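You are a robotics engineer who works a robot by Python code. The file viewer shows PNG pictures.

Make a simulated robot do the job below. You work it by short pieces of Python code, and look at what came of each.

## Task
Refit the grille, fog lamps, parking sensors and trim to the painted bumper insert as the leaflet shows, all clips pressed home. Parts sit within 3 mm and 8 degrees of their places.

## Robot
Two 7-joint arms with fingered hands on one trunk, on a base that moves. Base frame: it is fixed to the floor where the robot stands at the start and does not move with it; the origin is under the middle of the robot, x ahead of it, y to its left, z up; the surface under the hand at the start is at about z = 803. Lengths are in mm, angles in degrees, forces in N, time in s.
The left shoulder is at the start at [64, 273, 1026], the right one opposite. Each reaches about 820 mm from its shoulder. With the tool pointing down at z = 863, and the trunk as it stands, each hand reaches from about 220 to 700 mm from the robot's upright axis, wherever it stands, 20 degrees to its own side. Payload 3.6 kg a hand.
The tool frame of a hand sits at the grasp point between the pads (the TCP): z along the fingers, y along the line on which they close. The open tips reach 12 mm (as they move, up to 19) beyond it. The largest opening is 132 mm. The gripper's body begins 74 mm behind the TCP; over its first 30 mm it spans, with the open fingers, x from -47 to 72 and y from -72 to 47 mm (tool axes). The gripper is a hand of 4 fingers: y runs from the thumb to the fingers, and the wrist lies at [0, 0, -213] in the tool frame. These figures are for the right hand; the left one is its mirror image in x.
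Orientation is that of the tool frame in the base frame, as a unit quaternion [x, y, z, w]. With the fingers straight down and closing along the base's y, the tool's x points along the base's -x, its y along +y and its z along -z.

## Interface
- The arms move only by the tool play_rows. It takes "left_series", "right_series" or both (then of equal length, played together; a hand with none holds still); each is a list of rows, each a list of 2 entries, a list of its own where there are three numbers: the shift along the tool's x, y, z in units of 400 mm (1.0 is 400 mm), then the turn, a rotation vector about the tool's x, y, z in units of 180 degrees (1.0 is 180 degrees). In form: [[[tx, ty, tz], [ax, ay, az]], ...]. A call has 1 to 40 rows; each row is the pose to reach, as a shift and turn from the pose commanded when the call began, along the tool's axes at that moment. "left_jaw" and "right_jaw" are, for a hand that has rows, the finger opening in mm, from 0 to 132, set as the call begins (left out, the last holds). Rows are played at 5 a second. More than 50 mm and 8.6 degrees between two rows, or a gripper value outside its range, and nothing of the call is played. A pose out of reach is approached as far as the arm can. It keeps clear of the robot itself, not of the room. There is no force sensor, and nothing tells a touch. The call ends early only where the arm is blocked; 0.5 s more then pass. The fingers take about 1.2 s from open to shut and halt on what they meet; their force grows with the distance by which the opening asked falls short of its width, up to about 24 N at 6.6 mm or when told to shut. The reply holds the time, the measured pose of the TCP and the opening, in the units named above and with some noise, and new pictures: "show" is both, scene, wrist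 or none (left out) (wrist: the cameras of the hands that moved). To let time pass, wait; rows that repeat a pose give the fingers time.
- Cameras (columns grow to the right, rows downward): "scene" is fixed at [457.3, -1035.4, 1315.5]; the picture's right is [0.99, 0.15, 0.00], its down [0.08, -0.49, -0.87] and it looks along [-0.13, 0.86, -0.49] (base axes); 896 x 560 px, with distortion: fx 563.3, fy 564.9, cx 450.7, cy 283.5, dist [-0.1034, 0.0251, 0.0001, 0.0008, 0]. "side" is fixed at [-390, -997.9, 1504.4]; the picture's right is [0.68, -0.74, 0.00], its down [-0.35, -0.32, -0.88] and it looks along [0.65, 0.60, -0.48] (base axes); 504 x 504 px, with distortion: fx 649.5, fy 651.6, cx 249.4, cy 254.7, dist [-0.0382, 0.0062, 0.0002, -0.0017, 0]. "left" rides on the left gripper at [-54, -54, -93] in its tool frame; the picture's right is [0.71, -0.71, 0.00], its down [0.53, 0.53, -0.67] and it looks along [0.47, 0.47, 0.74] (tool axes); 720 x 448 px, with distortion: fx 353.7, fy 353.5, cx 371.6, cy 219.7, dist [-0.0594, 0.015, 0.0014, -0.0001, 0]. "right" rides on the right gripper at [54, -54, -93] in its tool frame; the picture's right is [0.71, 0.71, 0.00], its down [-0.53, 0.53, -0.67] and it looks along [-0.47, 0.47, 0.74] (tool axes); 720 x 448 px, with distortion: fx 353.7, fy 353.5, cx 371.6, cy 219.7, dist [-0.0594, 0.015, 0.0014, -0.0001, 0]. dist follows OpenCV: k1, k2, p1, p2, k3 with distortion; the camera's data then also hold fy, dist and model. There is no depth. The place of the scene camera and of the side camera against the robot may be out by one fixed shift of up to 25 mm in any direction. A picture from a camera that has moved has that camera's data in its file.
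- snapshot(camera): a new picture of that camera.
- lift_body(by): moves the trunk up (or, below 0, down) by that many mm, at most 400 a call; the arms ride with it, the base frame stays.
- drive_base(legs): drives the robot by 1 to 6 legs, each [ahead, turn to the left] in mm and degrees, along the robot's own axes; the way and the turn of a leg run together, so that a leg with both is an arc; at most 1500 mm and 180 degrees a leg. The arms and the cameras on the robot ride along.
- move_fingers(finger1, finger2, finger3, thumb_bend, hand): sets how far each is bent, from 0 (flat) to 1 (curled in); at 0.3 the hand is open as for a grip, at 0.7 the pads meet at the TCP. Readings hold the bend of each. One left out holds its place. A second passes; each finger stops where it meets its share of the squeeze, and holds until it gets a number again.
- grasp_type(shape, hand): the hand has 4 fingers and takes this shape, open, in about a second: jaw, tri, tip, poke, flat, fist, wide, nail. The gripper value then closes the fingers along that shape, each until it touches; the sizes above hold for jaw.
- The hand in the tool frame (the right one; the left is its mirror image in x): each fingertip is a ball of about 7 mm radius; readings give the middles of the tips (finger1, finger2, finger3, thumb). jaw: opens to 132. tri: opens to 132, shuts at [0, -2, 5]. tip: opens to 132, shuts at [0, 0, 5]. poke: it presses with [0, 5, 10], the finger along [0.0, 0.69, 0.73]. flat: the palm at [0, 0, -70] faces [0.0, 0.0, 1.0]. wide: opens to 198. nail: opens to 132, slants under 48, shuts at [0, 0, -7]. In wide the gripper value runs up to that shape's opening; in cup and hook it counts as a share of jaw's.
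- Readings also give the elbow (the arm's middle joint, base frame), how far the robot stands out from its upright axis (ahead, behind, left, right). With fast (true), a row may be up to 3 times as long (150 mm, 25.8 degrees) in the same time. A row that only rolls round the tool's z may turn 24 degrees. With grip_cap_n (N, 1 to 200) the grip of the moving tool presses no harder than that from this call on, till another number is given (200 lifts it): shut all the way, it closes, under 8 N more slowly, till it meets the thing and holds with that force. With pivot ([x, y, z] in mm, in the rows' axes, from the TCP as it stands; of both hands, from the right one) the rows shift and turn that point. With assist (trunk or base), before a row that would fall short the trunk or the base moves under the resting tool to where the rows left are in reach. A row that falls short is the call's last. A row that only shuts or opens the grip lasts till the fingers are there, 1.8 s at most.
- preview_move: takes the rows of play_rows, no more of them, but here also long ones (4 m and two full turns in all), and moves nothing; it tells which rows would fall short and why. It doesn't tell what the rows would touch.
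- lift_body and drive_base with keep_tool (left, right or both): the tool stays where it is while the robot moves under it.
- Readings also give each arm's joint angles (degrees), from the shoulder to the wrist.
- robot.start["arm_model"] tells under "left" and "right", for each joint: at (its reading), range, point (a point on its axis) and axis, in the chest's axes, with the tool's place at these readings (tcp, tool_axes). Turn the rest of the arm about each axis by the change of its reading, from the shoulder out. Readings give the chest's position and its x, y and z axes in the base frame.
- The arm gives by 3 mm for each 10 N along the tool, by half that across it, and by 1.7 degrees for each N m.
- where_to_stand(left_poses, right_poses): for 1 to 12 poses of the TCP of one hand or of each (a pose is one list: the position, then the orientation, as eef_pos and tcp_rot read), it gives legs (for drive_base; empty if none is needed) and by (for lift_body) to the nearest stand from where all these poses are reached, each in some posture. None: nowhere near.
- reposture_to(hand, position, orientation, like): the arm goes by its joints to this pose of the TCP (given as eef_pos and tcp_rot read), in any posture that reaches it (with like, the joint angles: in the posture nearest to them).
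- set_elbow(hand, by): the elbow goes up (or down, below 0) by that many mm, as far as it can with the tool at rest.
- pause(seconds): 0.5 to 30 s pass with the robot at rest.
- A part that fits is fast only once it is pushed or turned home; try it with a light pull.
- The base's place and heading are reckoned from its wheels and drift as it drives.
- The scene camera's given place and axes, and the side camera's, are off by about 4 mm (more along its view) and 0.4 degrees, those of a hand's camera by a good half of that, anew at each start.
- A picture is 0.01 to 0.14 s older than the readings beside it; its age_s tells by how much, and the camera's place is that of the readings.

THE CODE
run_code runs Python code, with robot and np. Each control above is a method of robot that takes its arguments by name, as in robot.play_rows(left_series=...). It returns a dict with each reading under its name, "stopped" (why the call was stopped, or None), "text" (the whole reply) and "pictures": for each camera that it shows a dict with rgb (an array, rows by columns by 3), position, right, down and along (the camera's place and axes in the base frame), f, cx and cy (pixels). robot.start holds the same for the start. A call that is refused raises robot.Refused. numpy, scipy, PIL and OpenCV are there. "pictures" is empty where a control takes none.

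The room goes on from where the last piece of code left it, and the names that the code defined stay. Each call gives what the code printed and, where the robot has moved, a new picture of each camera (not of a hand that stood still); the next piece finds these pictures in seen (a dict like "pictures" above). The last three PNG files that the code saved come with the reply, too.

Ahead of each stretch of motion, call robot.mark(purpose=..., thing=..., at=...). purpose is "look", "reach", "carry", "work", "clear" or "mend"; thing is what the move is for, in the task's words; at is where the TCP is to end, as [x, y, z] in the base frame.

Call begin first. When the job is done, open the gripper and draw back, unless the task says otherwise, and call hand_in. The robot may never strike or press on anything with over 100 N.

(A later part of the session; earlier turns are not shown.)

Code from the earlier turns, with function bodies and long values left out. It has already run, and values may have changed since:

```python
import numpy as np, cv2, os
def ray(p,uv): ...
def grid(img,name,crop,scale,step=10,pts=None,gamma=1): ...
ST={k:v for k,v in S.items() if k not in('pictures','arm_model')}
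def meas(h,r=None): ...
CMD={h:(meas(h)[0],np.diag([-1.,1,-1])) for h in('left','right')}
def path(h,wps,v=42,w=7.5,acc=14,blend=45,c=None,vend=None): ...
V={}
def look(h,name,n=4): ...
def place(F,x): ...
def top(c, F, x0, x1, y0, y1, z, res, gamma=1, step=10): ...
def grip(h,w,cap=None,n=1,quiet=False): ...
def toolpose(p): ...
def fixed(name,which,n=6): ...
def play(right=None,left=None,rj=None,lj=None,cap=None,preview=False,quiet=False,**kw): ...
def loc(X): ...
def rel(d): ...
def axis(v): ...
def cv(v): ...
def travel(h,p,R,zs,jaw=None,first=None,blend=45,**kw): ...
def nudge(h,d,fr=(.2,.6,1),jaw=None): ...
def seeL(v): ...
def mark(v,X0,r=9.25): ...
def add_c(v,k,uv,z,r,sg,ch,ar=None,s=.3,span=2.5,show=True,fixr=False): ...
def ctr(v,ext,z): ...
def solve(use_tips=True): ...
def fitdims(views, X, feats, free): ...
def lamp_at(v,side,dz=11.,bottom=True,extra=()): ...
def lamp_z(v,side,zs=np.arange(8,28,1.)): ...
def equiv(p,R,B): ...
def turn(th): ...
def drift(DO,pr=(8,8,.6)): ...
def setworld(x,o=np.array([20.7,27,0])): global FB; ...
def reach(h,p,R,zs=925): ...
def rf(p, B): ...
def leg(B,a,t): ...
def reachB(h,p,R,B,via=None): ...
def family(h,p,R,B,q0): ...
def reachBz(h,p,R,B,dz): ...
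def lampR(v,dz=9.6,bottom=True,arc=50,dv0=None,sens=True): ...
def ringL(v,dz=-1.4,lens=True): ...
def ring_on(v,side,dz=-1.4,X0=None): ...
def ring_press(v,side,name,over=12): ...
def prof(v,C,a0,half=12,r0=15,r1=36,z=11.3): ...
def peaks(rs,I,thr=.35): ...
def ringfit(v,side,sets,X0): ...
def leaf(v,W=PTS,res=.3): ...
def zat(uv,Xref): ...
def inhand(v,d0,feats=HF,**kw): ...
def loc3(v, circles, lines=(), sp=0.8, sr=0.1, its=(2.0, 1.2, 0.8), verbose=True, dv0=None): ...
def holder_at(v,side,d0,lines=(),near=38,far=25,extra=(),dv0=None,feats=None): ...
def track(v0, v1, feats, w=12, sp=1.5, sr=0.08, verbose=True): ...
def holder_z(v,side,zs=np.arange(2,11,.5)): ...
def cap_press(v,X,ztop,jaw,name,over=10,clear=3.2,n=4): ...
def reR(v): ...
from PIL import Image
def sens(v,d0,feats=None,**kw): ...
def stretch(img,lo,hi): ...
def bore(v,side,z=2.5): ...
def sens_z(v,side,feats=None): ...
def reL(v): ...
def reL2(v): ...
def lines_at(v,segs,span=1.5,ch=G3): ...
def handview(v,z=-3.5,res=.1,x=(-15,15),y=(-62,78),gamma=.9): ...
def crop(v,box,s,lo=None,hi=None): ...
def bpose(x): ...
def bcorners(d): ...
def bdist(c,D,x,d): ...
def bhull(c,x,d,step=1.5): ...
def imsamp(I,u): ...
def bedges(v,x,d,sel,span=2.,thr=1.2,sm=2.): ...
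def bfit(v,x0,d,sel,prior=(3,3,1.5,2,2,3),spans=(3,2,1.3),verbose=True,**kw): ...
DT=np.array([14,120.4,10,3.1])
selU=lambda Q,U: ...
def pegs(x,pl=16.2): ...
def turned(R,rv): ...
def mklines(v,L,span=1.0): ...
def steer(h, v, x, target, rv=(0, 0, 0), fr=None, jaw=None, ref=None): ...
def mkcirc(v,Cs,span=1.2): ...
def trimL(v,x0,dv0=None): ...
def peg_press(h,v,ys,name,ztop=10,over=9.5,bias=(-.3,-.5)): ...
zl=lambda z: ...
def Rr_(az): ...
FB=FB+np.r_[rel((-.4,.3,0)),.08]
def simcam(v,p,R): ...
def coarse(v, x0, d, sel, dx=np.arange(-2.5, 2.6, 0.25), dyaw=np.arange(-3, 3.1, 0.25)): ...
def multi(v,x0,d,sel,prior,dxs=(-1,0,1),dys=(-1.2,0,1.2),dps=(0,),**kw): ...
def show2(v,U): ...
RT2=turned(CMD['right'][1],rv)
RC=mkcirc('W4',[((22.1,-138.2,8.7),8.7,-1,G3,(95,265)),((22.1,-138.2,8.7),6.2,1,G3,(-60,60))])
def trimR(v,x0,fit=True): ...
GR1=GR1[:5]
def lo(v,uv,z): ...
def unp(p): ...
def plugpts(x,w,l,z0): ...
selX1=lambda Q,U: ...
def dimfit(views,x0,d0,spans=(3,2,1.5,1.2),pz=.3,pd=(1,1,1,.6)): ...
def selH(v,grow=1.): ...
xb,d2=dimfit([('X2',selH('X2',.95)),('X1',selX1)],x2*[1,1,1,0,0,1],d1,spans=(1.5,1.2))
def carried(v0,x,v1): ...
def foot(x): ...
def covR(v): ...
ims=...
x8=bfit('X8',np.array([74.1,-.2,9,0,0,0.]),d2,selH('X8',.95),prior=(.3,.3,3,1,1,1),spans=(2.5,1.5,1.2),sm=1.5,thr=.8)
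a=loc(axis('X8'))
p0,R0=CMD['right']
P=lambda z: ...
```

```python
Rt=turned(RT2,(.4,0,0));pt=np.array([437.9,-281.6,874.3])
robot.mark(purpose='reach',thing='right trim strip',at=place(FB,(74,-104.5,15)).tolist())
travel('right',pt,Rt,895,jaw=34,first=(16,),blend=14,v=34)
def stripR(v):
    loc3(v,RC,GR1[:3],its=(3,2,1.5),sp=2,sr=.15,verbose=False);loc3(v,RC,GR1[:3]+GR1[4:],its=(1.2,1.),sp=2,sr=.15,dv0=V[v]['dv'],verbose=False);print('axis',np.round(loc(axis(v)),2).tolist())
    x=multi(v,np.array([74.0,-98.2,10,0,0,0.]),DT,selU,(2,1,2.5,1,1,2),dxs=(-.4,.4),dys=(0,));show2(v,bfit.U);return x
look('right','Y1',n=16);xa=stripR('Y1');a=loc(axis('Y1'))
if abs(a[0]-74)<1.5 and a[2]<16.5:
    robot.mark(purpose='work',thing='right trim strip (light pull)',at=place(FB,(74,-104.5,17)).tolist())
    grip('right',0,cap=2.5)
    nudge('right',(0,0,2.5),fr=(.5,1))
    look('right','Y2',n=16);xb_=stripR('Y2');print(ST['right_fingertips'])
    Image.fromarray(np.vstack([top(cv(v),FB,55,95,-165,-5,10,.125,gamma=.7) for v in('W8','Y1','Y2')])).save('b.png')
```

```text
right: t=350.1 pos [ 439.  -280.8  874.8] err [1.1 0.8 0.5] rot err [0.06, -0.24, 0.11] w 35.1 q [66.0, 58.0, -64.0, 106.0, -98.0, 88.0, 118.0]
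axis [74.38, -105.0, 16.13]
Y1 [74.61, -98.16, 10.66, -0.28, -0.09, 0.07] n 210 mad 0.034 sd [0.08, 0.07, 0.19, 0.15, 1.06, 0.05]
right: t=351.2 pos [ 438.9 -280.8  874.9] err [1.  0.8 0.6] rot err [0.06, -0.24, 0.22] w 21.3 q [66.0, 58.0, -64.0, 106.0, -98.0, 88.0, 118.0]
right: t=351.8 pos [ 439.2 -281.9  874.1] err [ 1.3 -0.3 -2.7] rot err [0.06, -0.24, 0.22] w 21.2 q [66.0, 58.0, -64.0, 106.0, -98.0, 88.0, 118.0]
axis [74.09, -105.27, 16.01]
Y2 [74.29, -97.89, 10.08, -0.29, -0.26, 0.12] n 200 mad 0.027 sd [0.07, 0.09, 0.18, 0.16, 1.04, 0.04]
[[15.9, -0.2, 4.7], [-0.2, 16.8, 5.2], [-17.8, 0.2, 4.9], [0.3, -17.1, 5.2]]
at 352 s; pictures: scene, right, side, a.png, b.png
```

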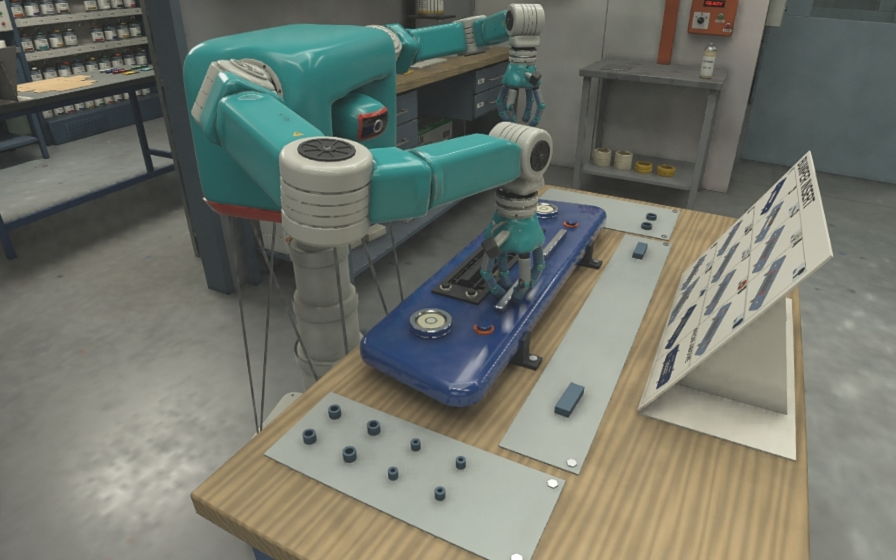

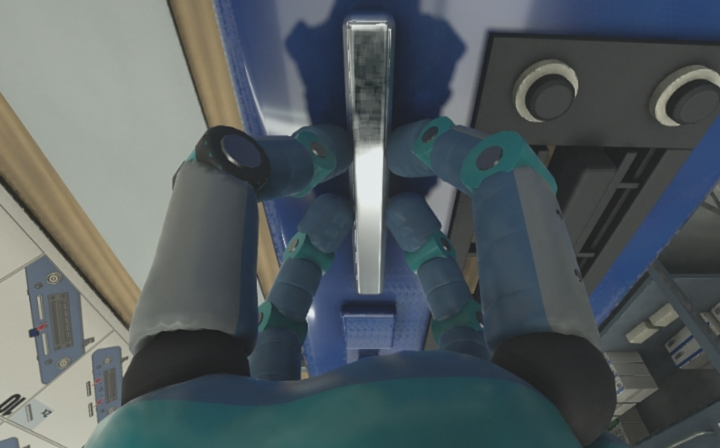

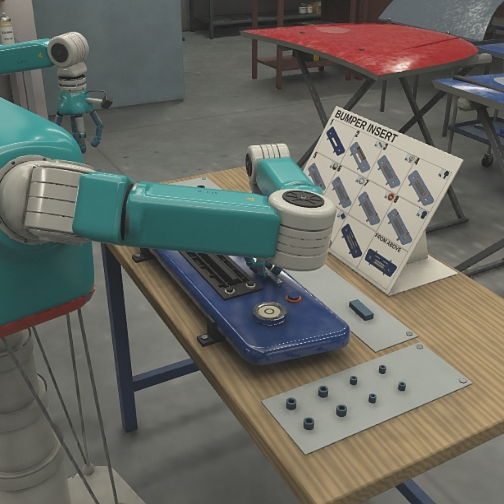

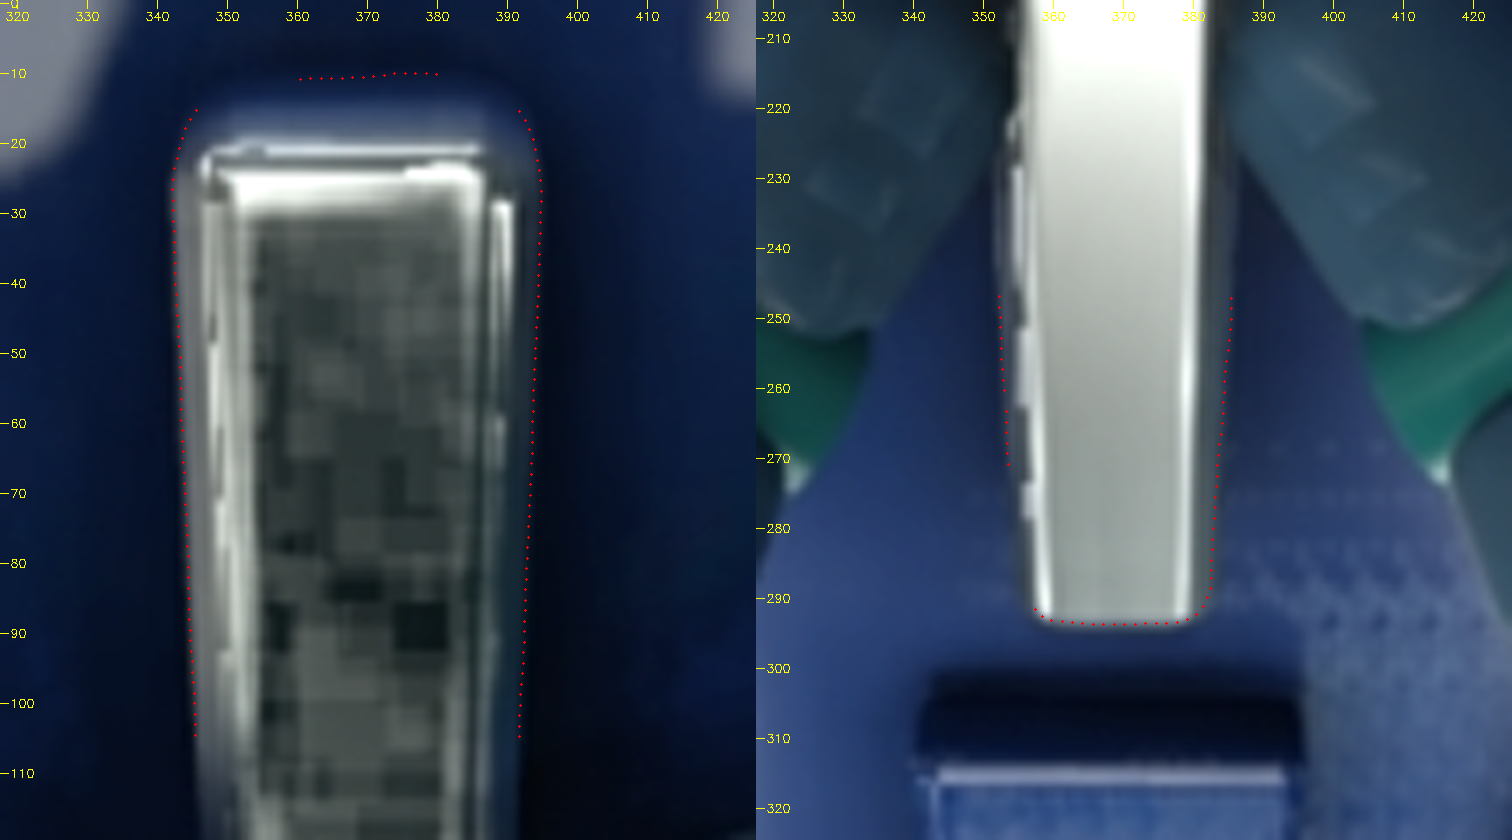

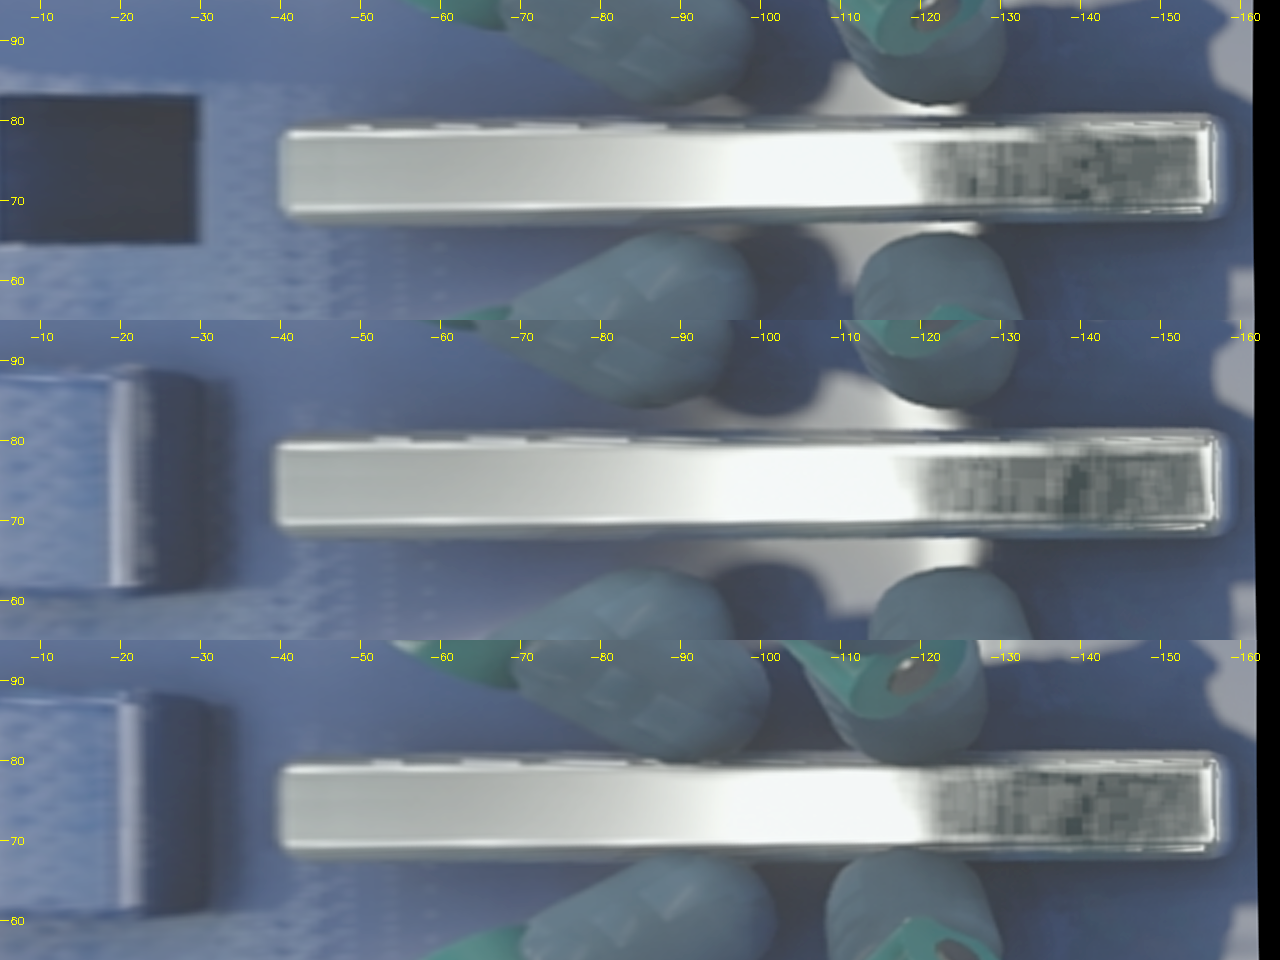

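```python
pe=np.array([340,-400,1040.])
robot.mark(purpose='clear',thing='right trim strip',at=pe.tolist())
grip('right',32)
c0=CMD['right'];pre=[(c0[0]+[0,0,12],c0[1])]
ps=pre+path('right',[(c0[0]+[0,0,60],c0[1]),(pe,Rr_(100))],c=pre[0],blend=35,v=42)
if play(right=ps,preview=True,quiet=True): play(right=ps,rj=70)
look('right','Z1',n=16);fixed('scZ','scene',n=24);fixed('sdZ','side',n=24)
grid(V['scZ']['rgb'],'a.png',(345,175,685,425),5,step=0,gamma=.85)
grid(V['sdZ']['rgb'],'b.png',(110,180,380,380),6,step=0,gamma=.85)
Image.fromarray(top(cv('scZ'),FB,-110,130,-330,330,6,.4,gamma=.8,step=50)).save('c.png')
```

```text
right: t=352.9 pos [ 438.4 -280.7  876.4] err [ 0.5  0.9 -0.4] rot err [0.06, -0.24, 0.22] w 29.8 q [66.0, 58.0, -64.0, 106.0, -98.0, 88.0, 118.0]
right: t=355.3 pos [ 340.  -400.4 1039.6] err [ 0.  -0.4 -0.4] rot err [0.22, -0.29, -0.13] w 69.3 q [68.0, 91.0, -47.0, 121.0, -73.0, 98.0, 97.0]
at 355 s; pictures: scene, right, side, a.png, b.png, c.png
```

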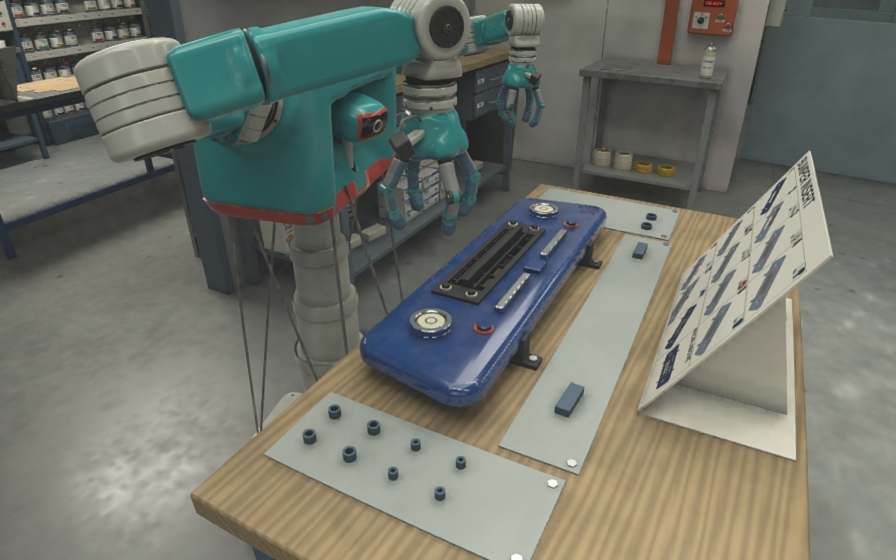

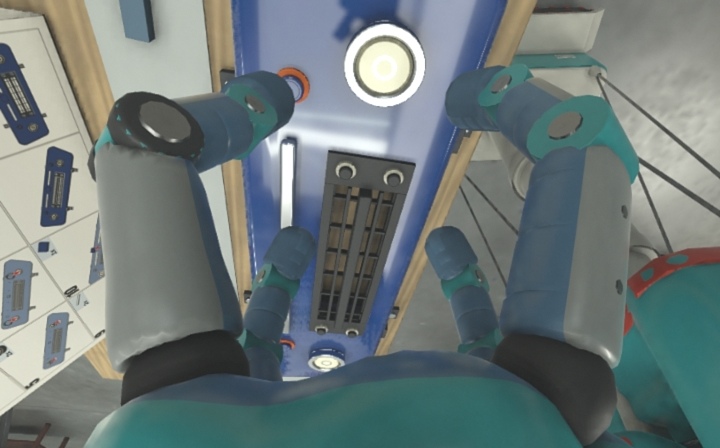

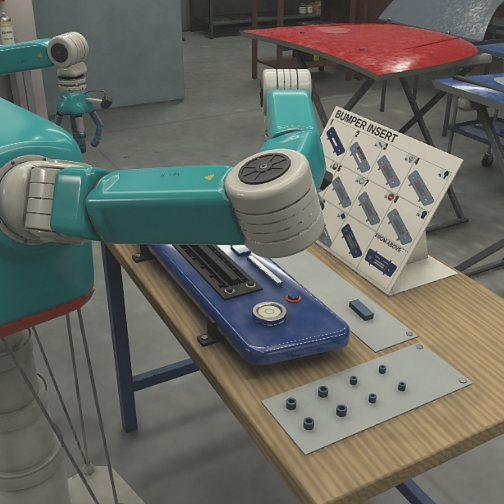

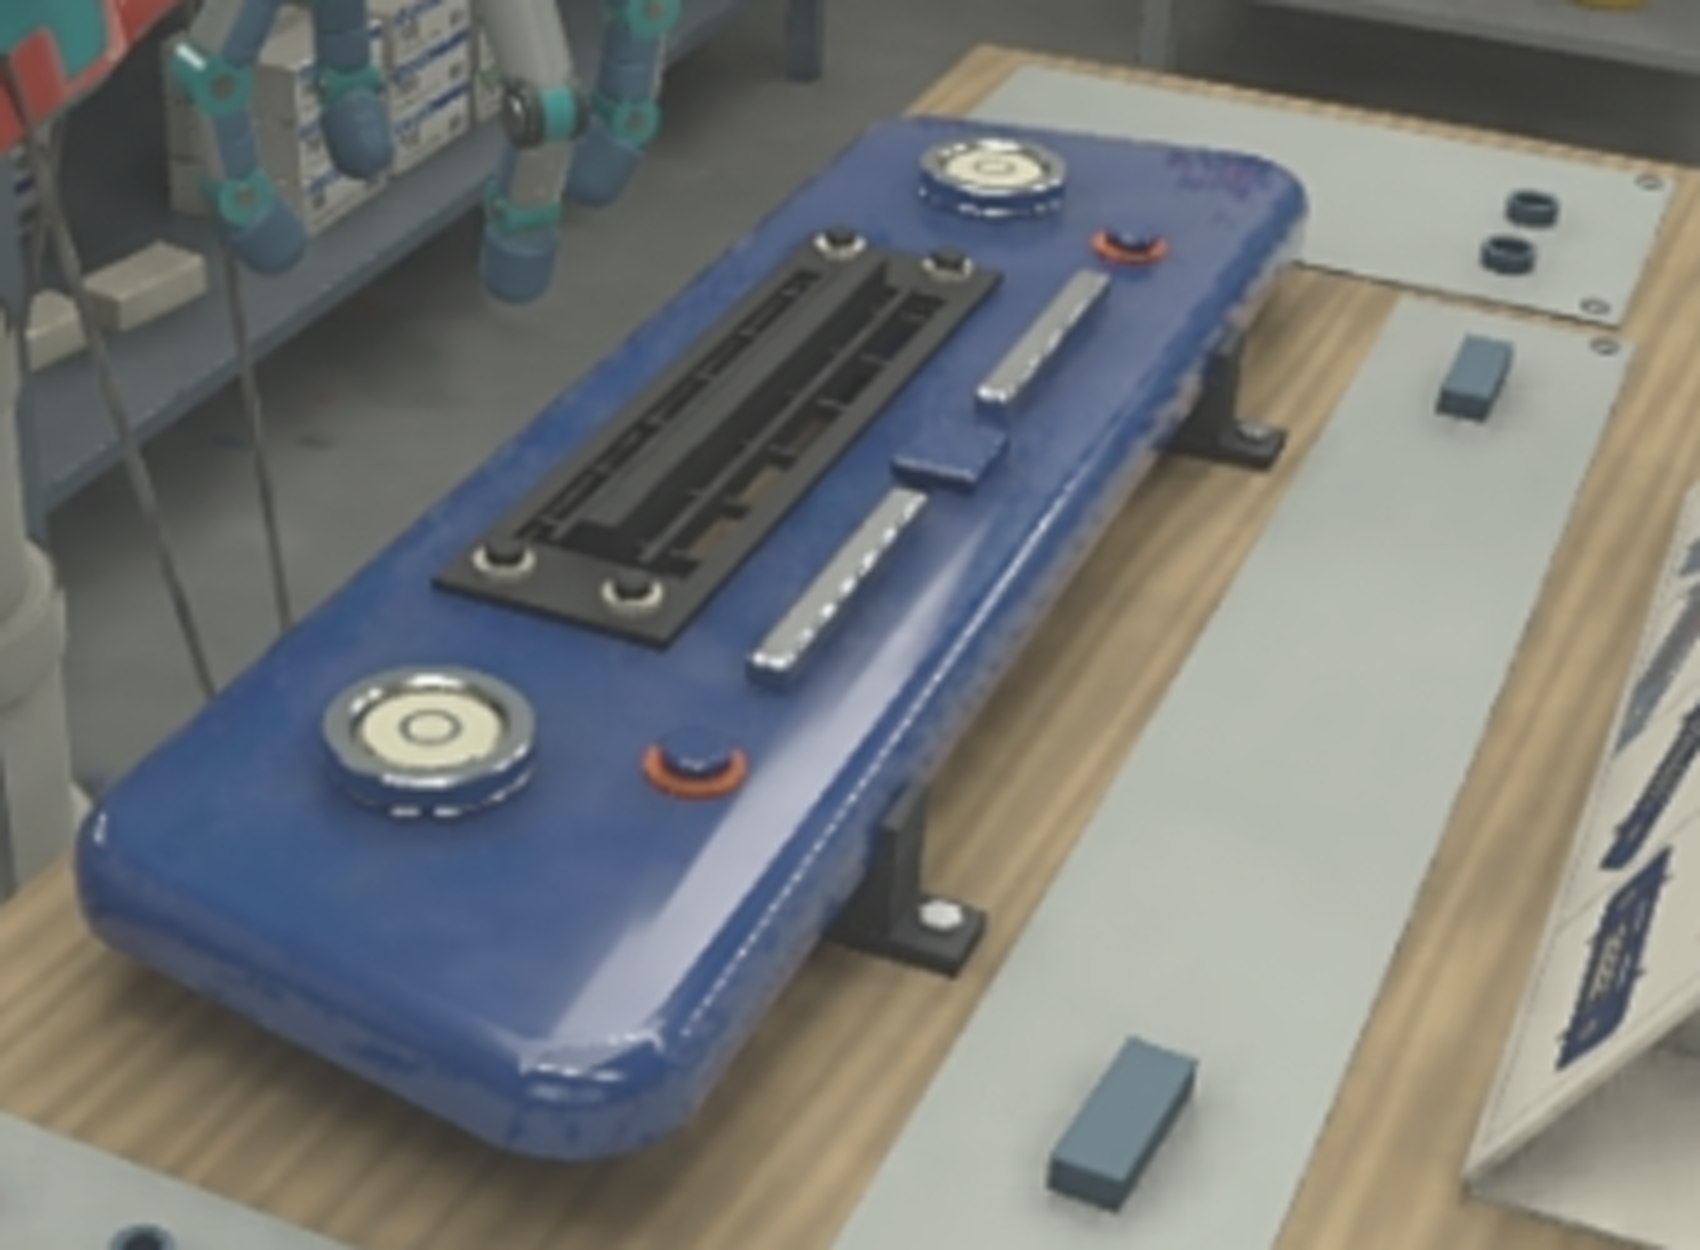

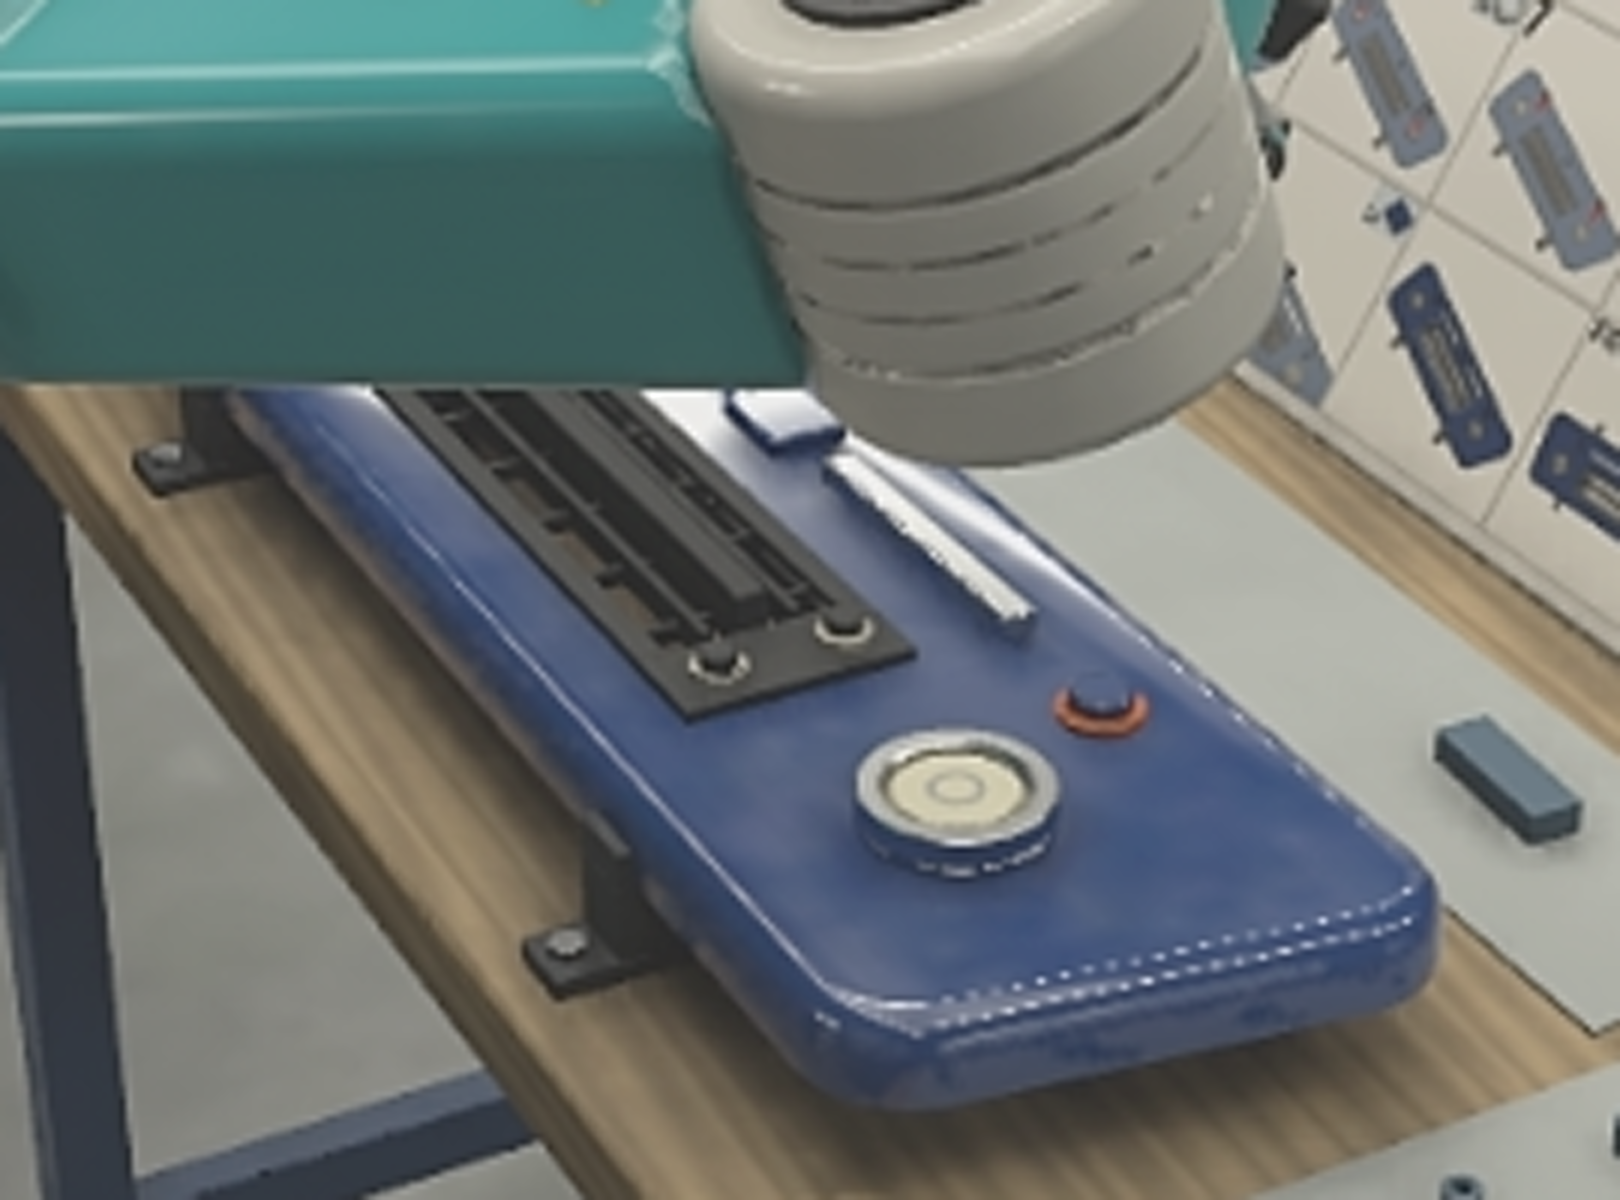

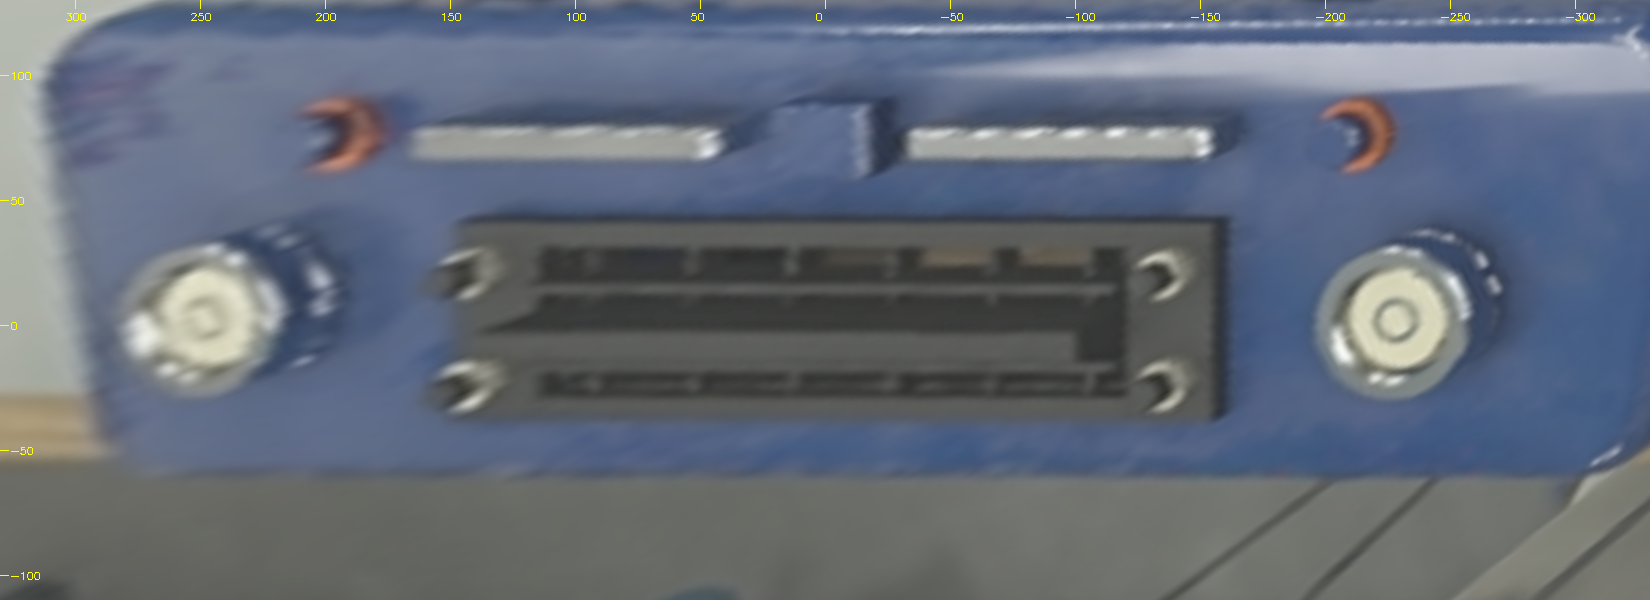

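Request:
hand_in()

```text
Handed in.
```

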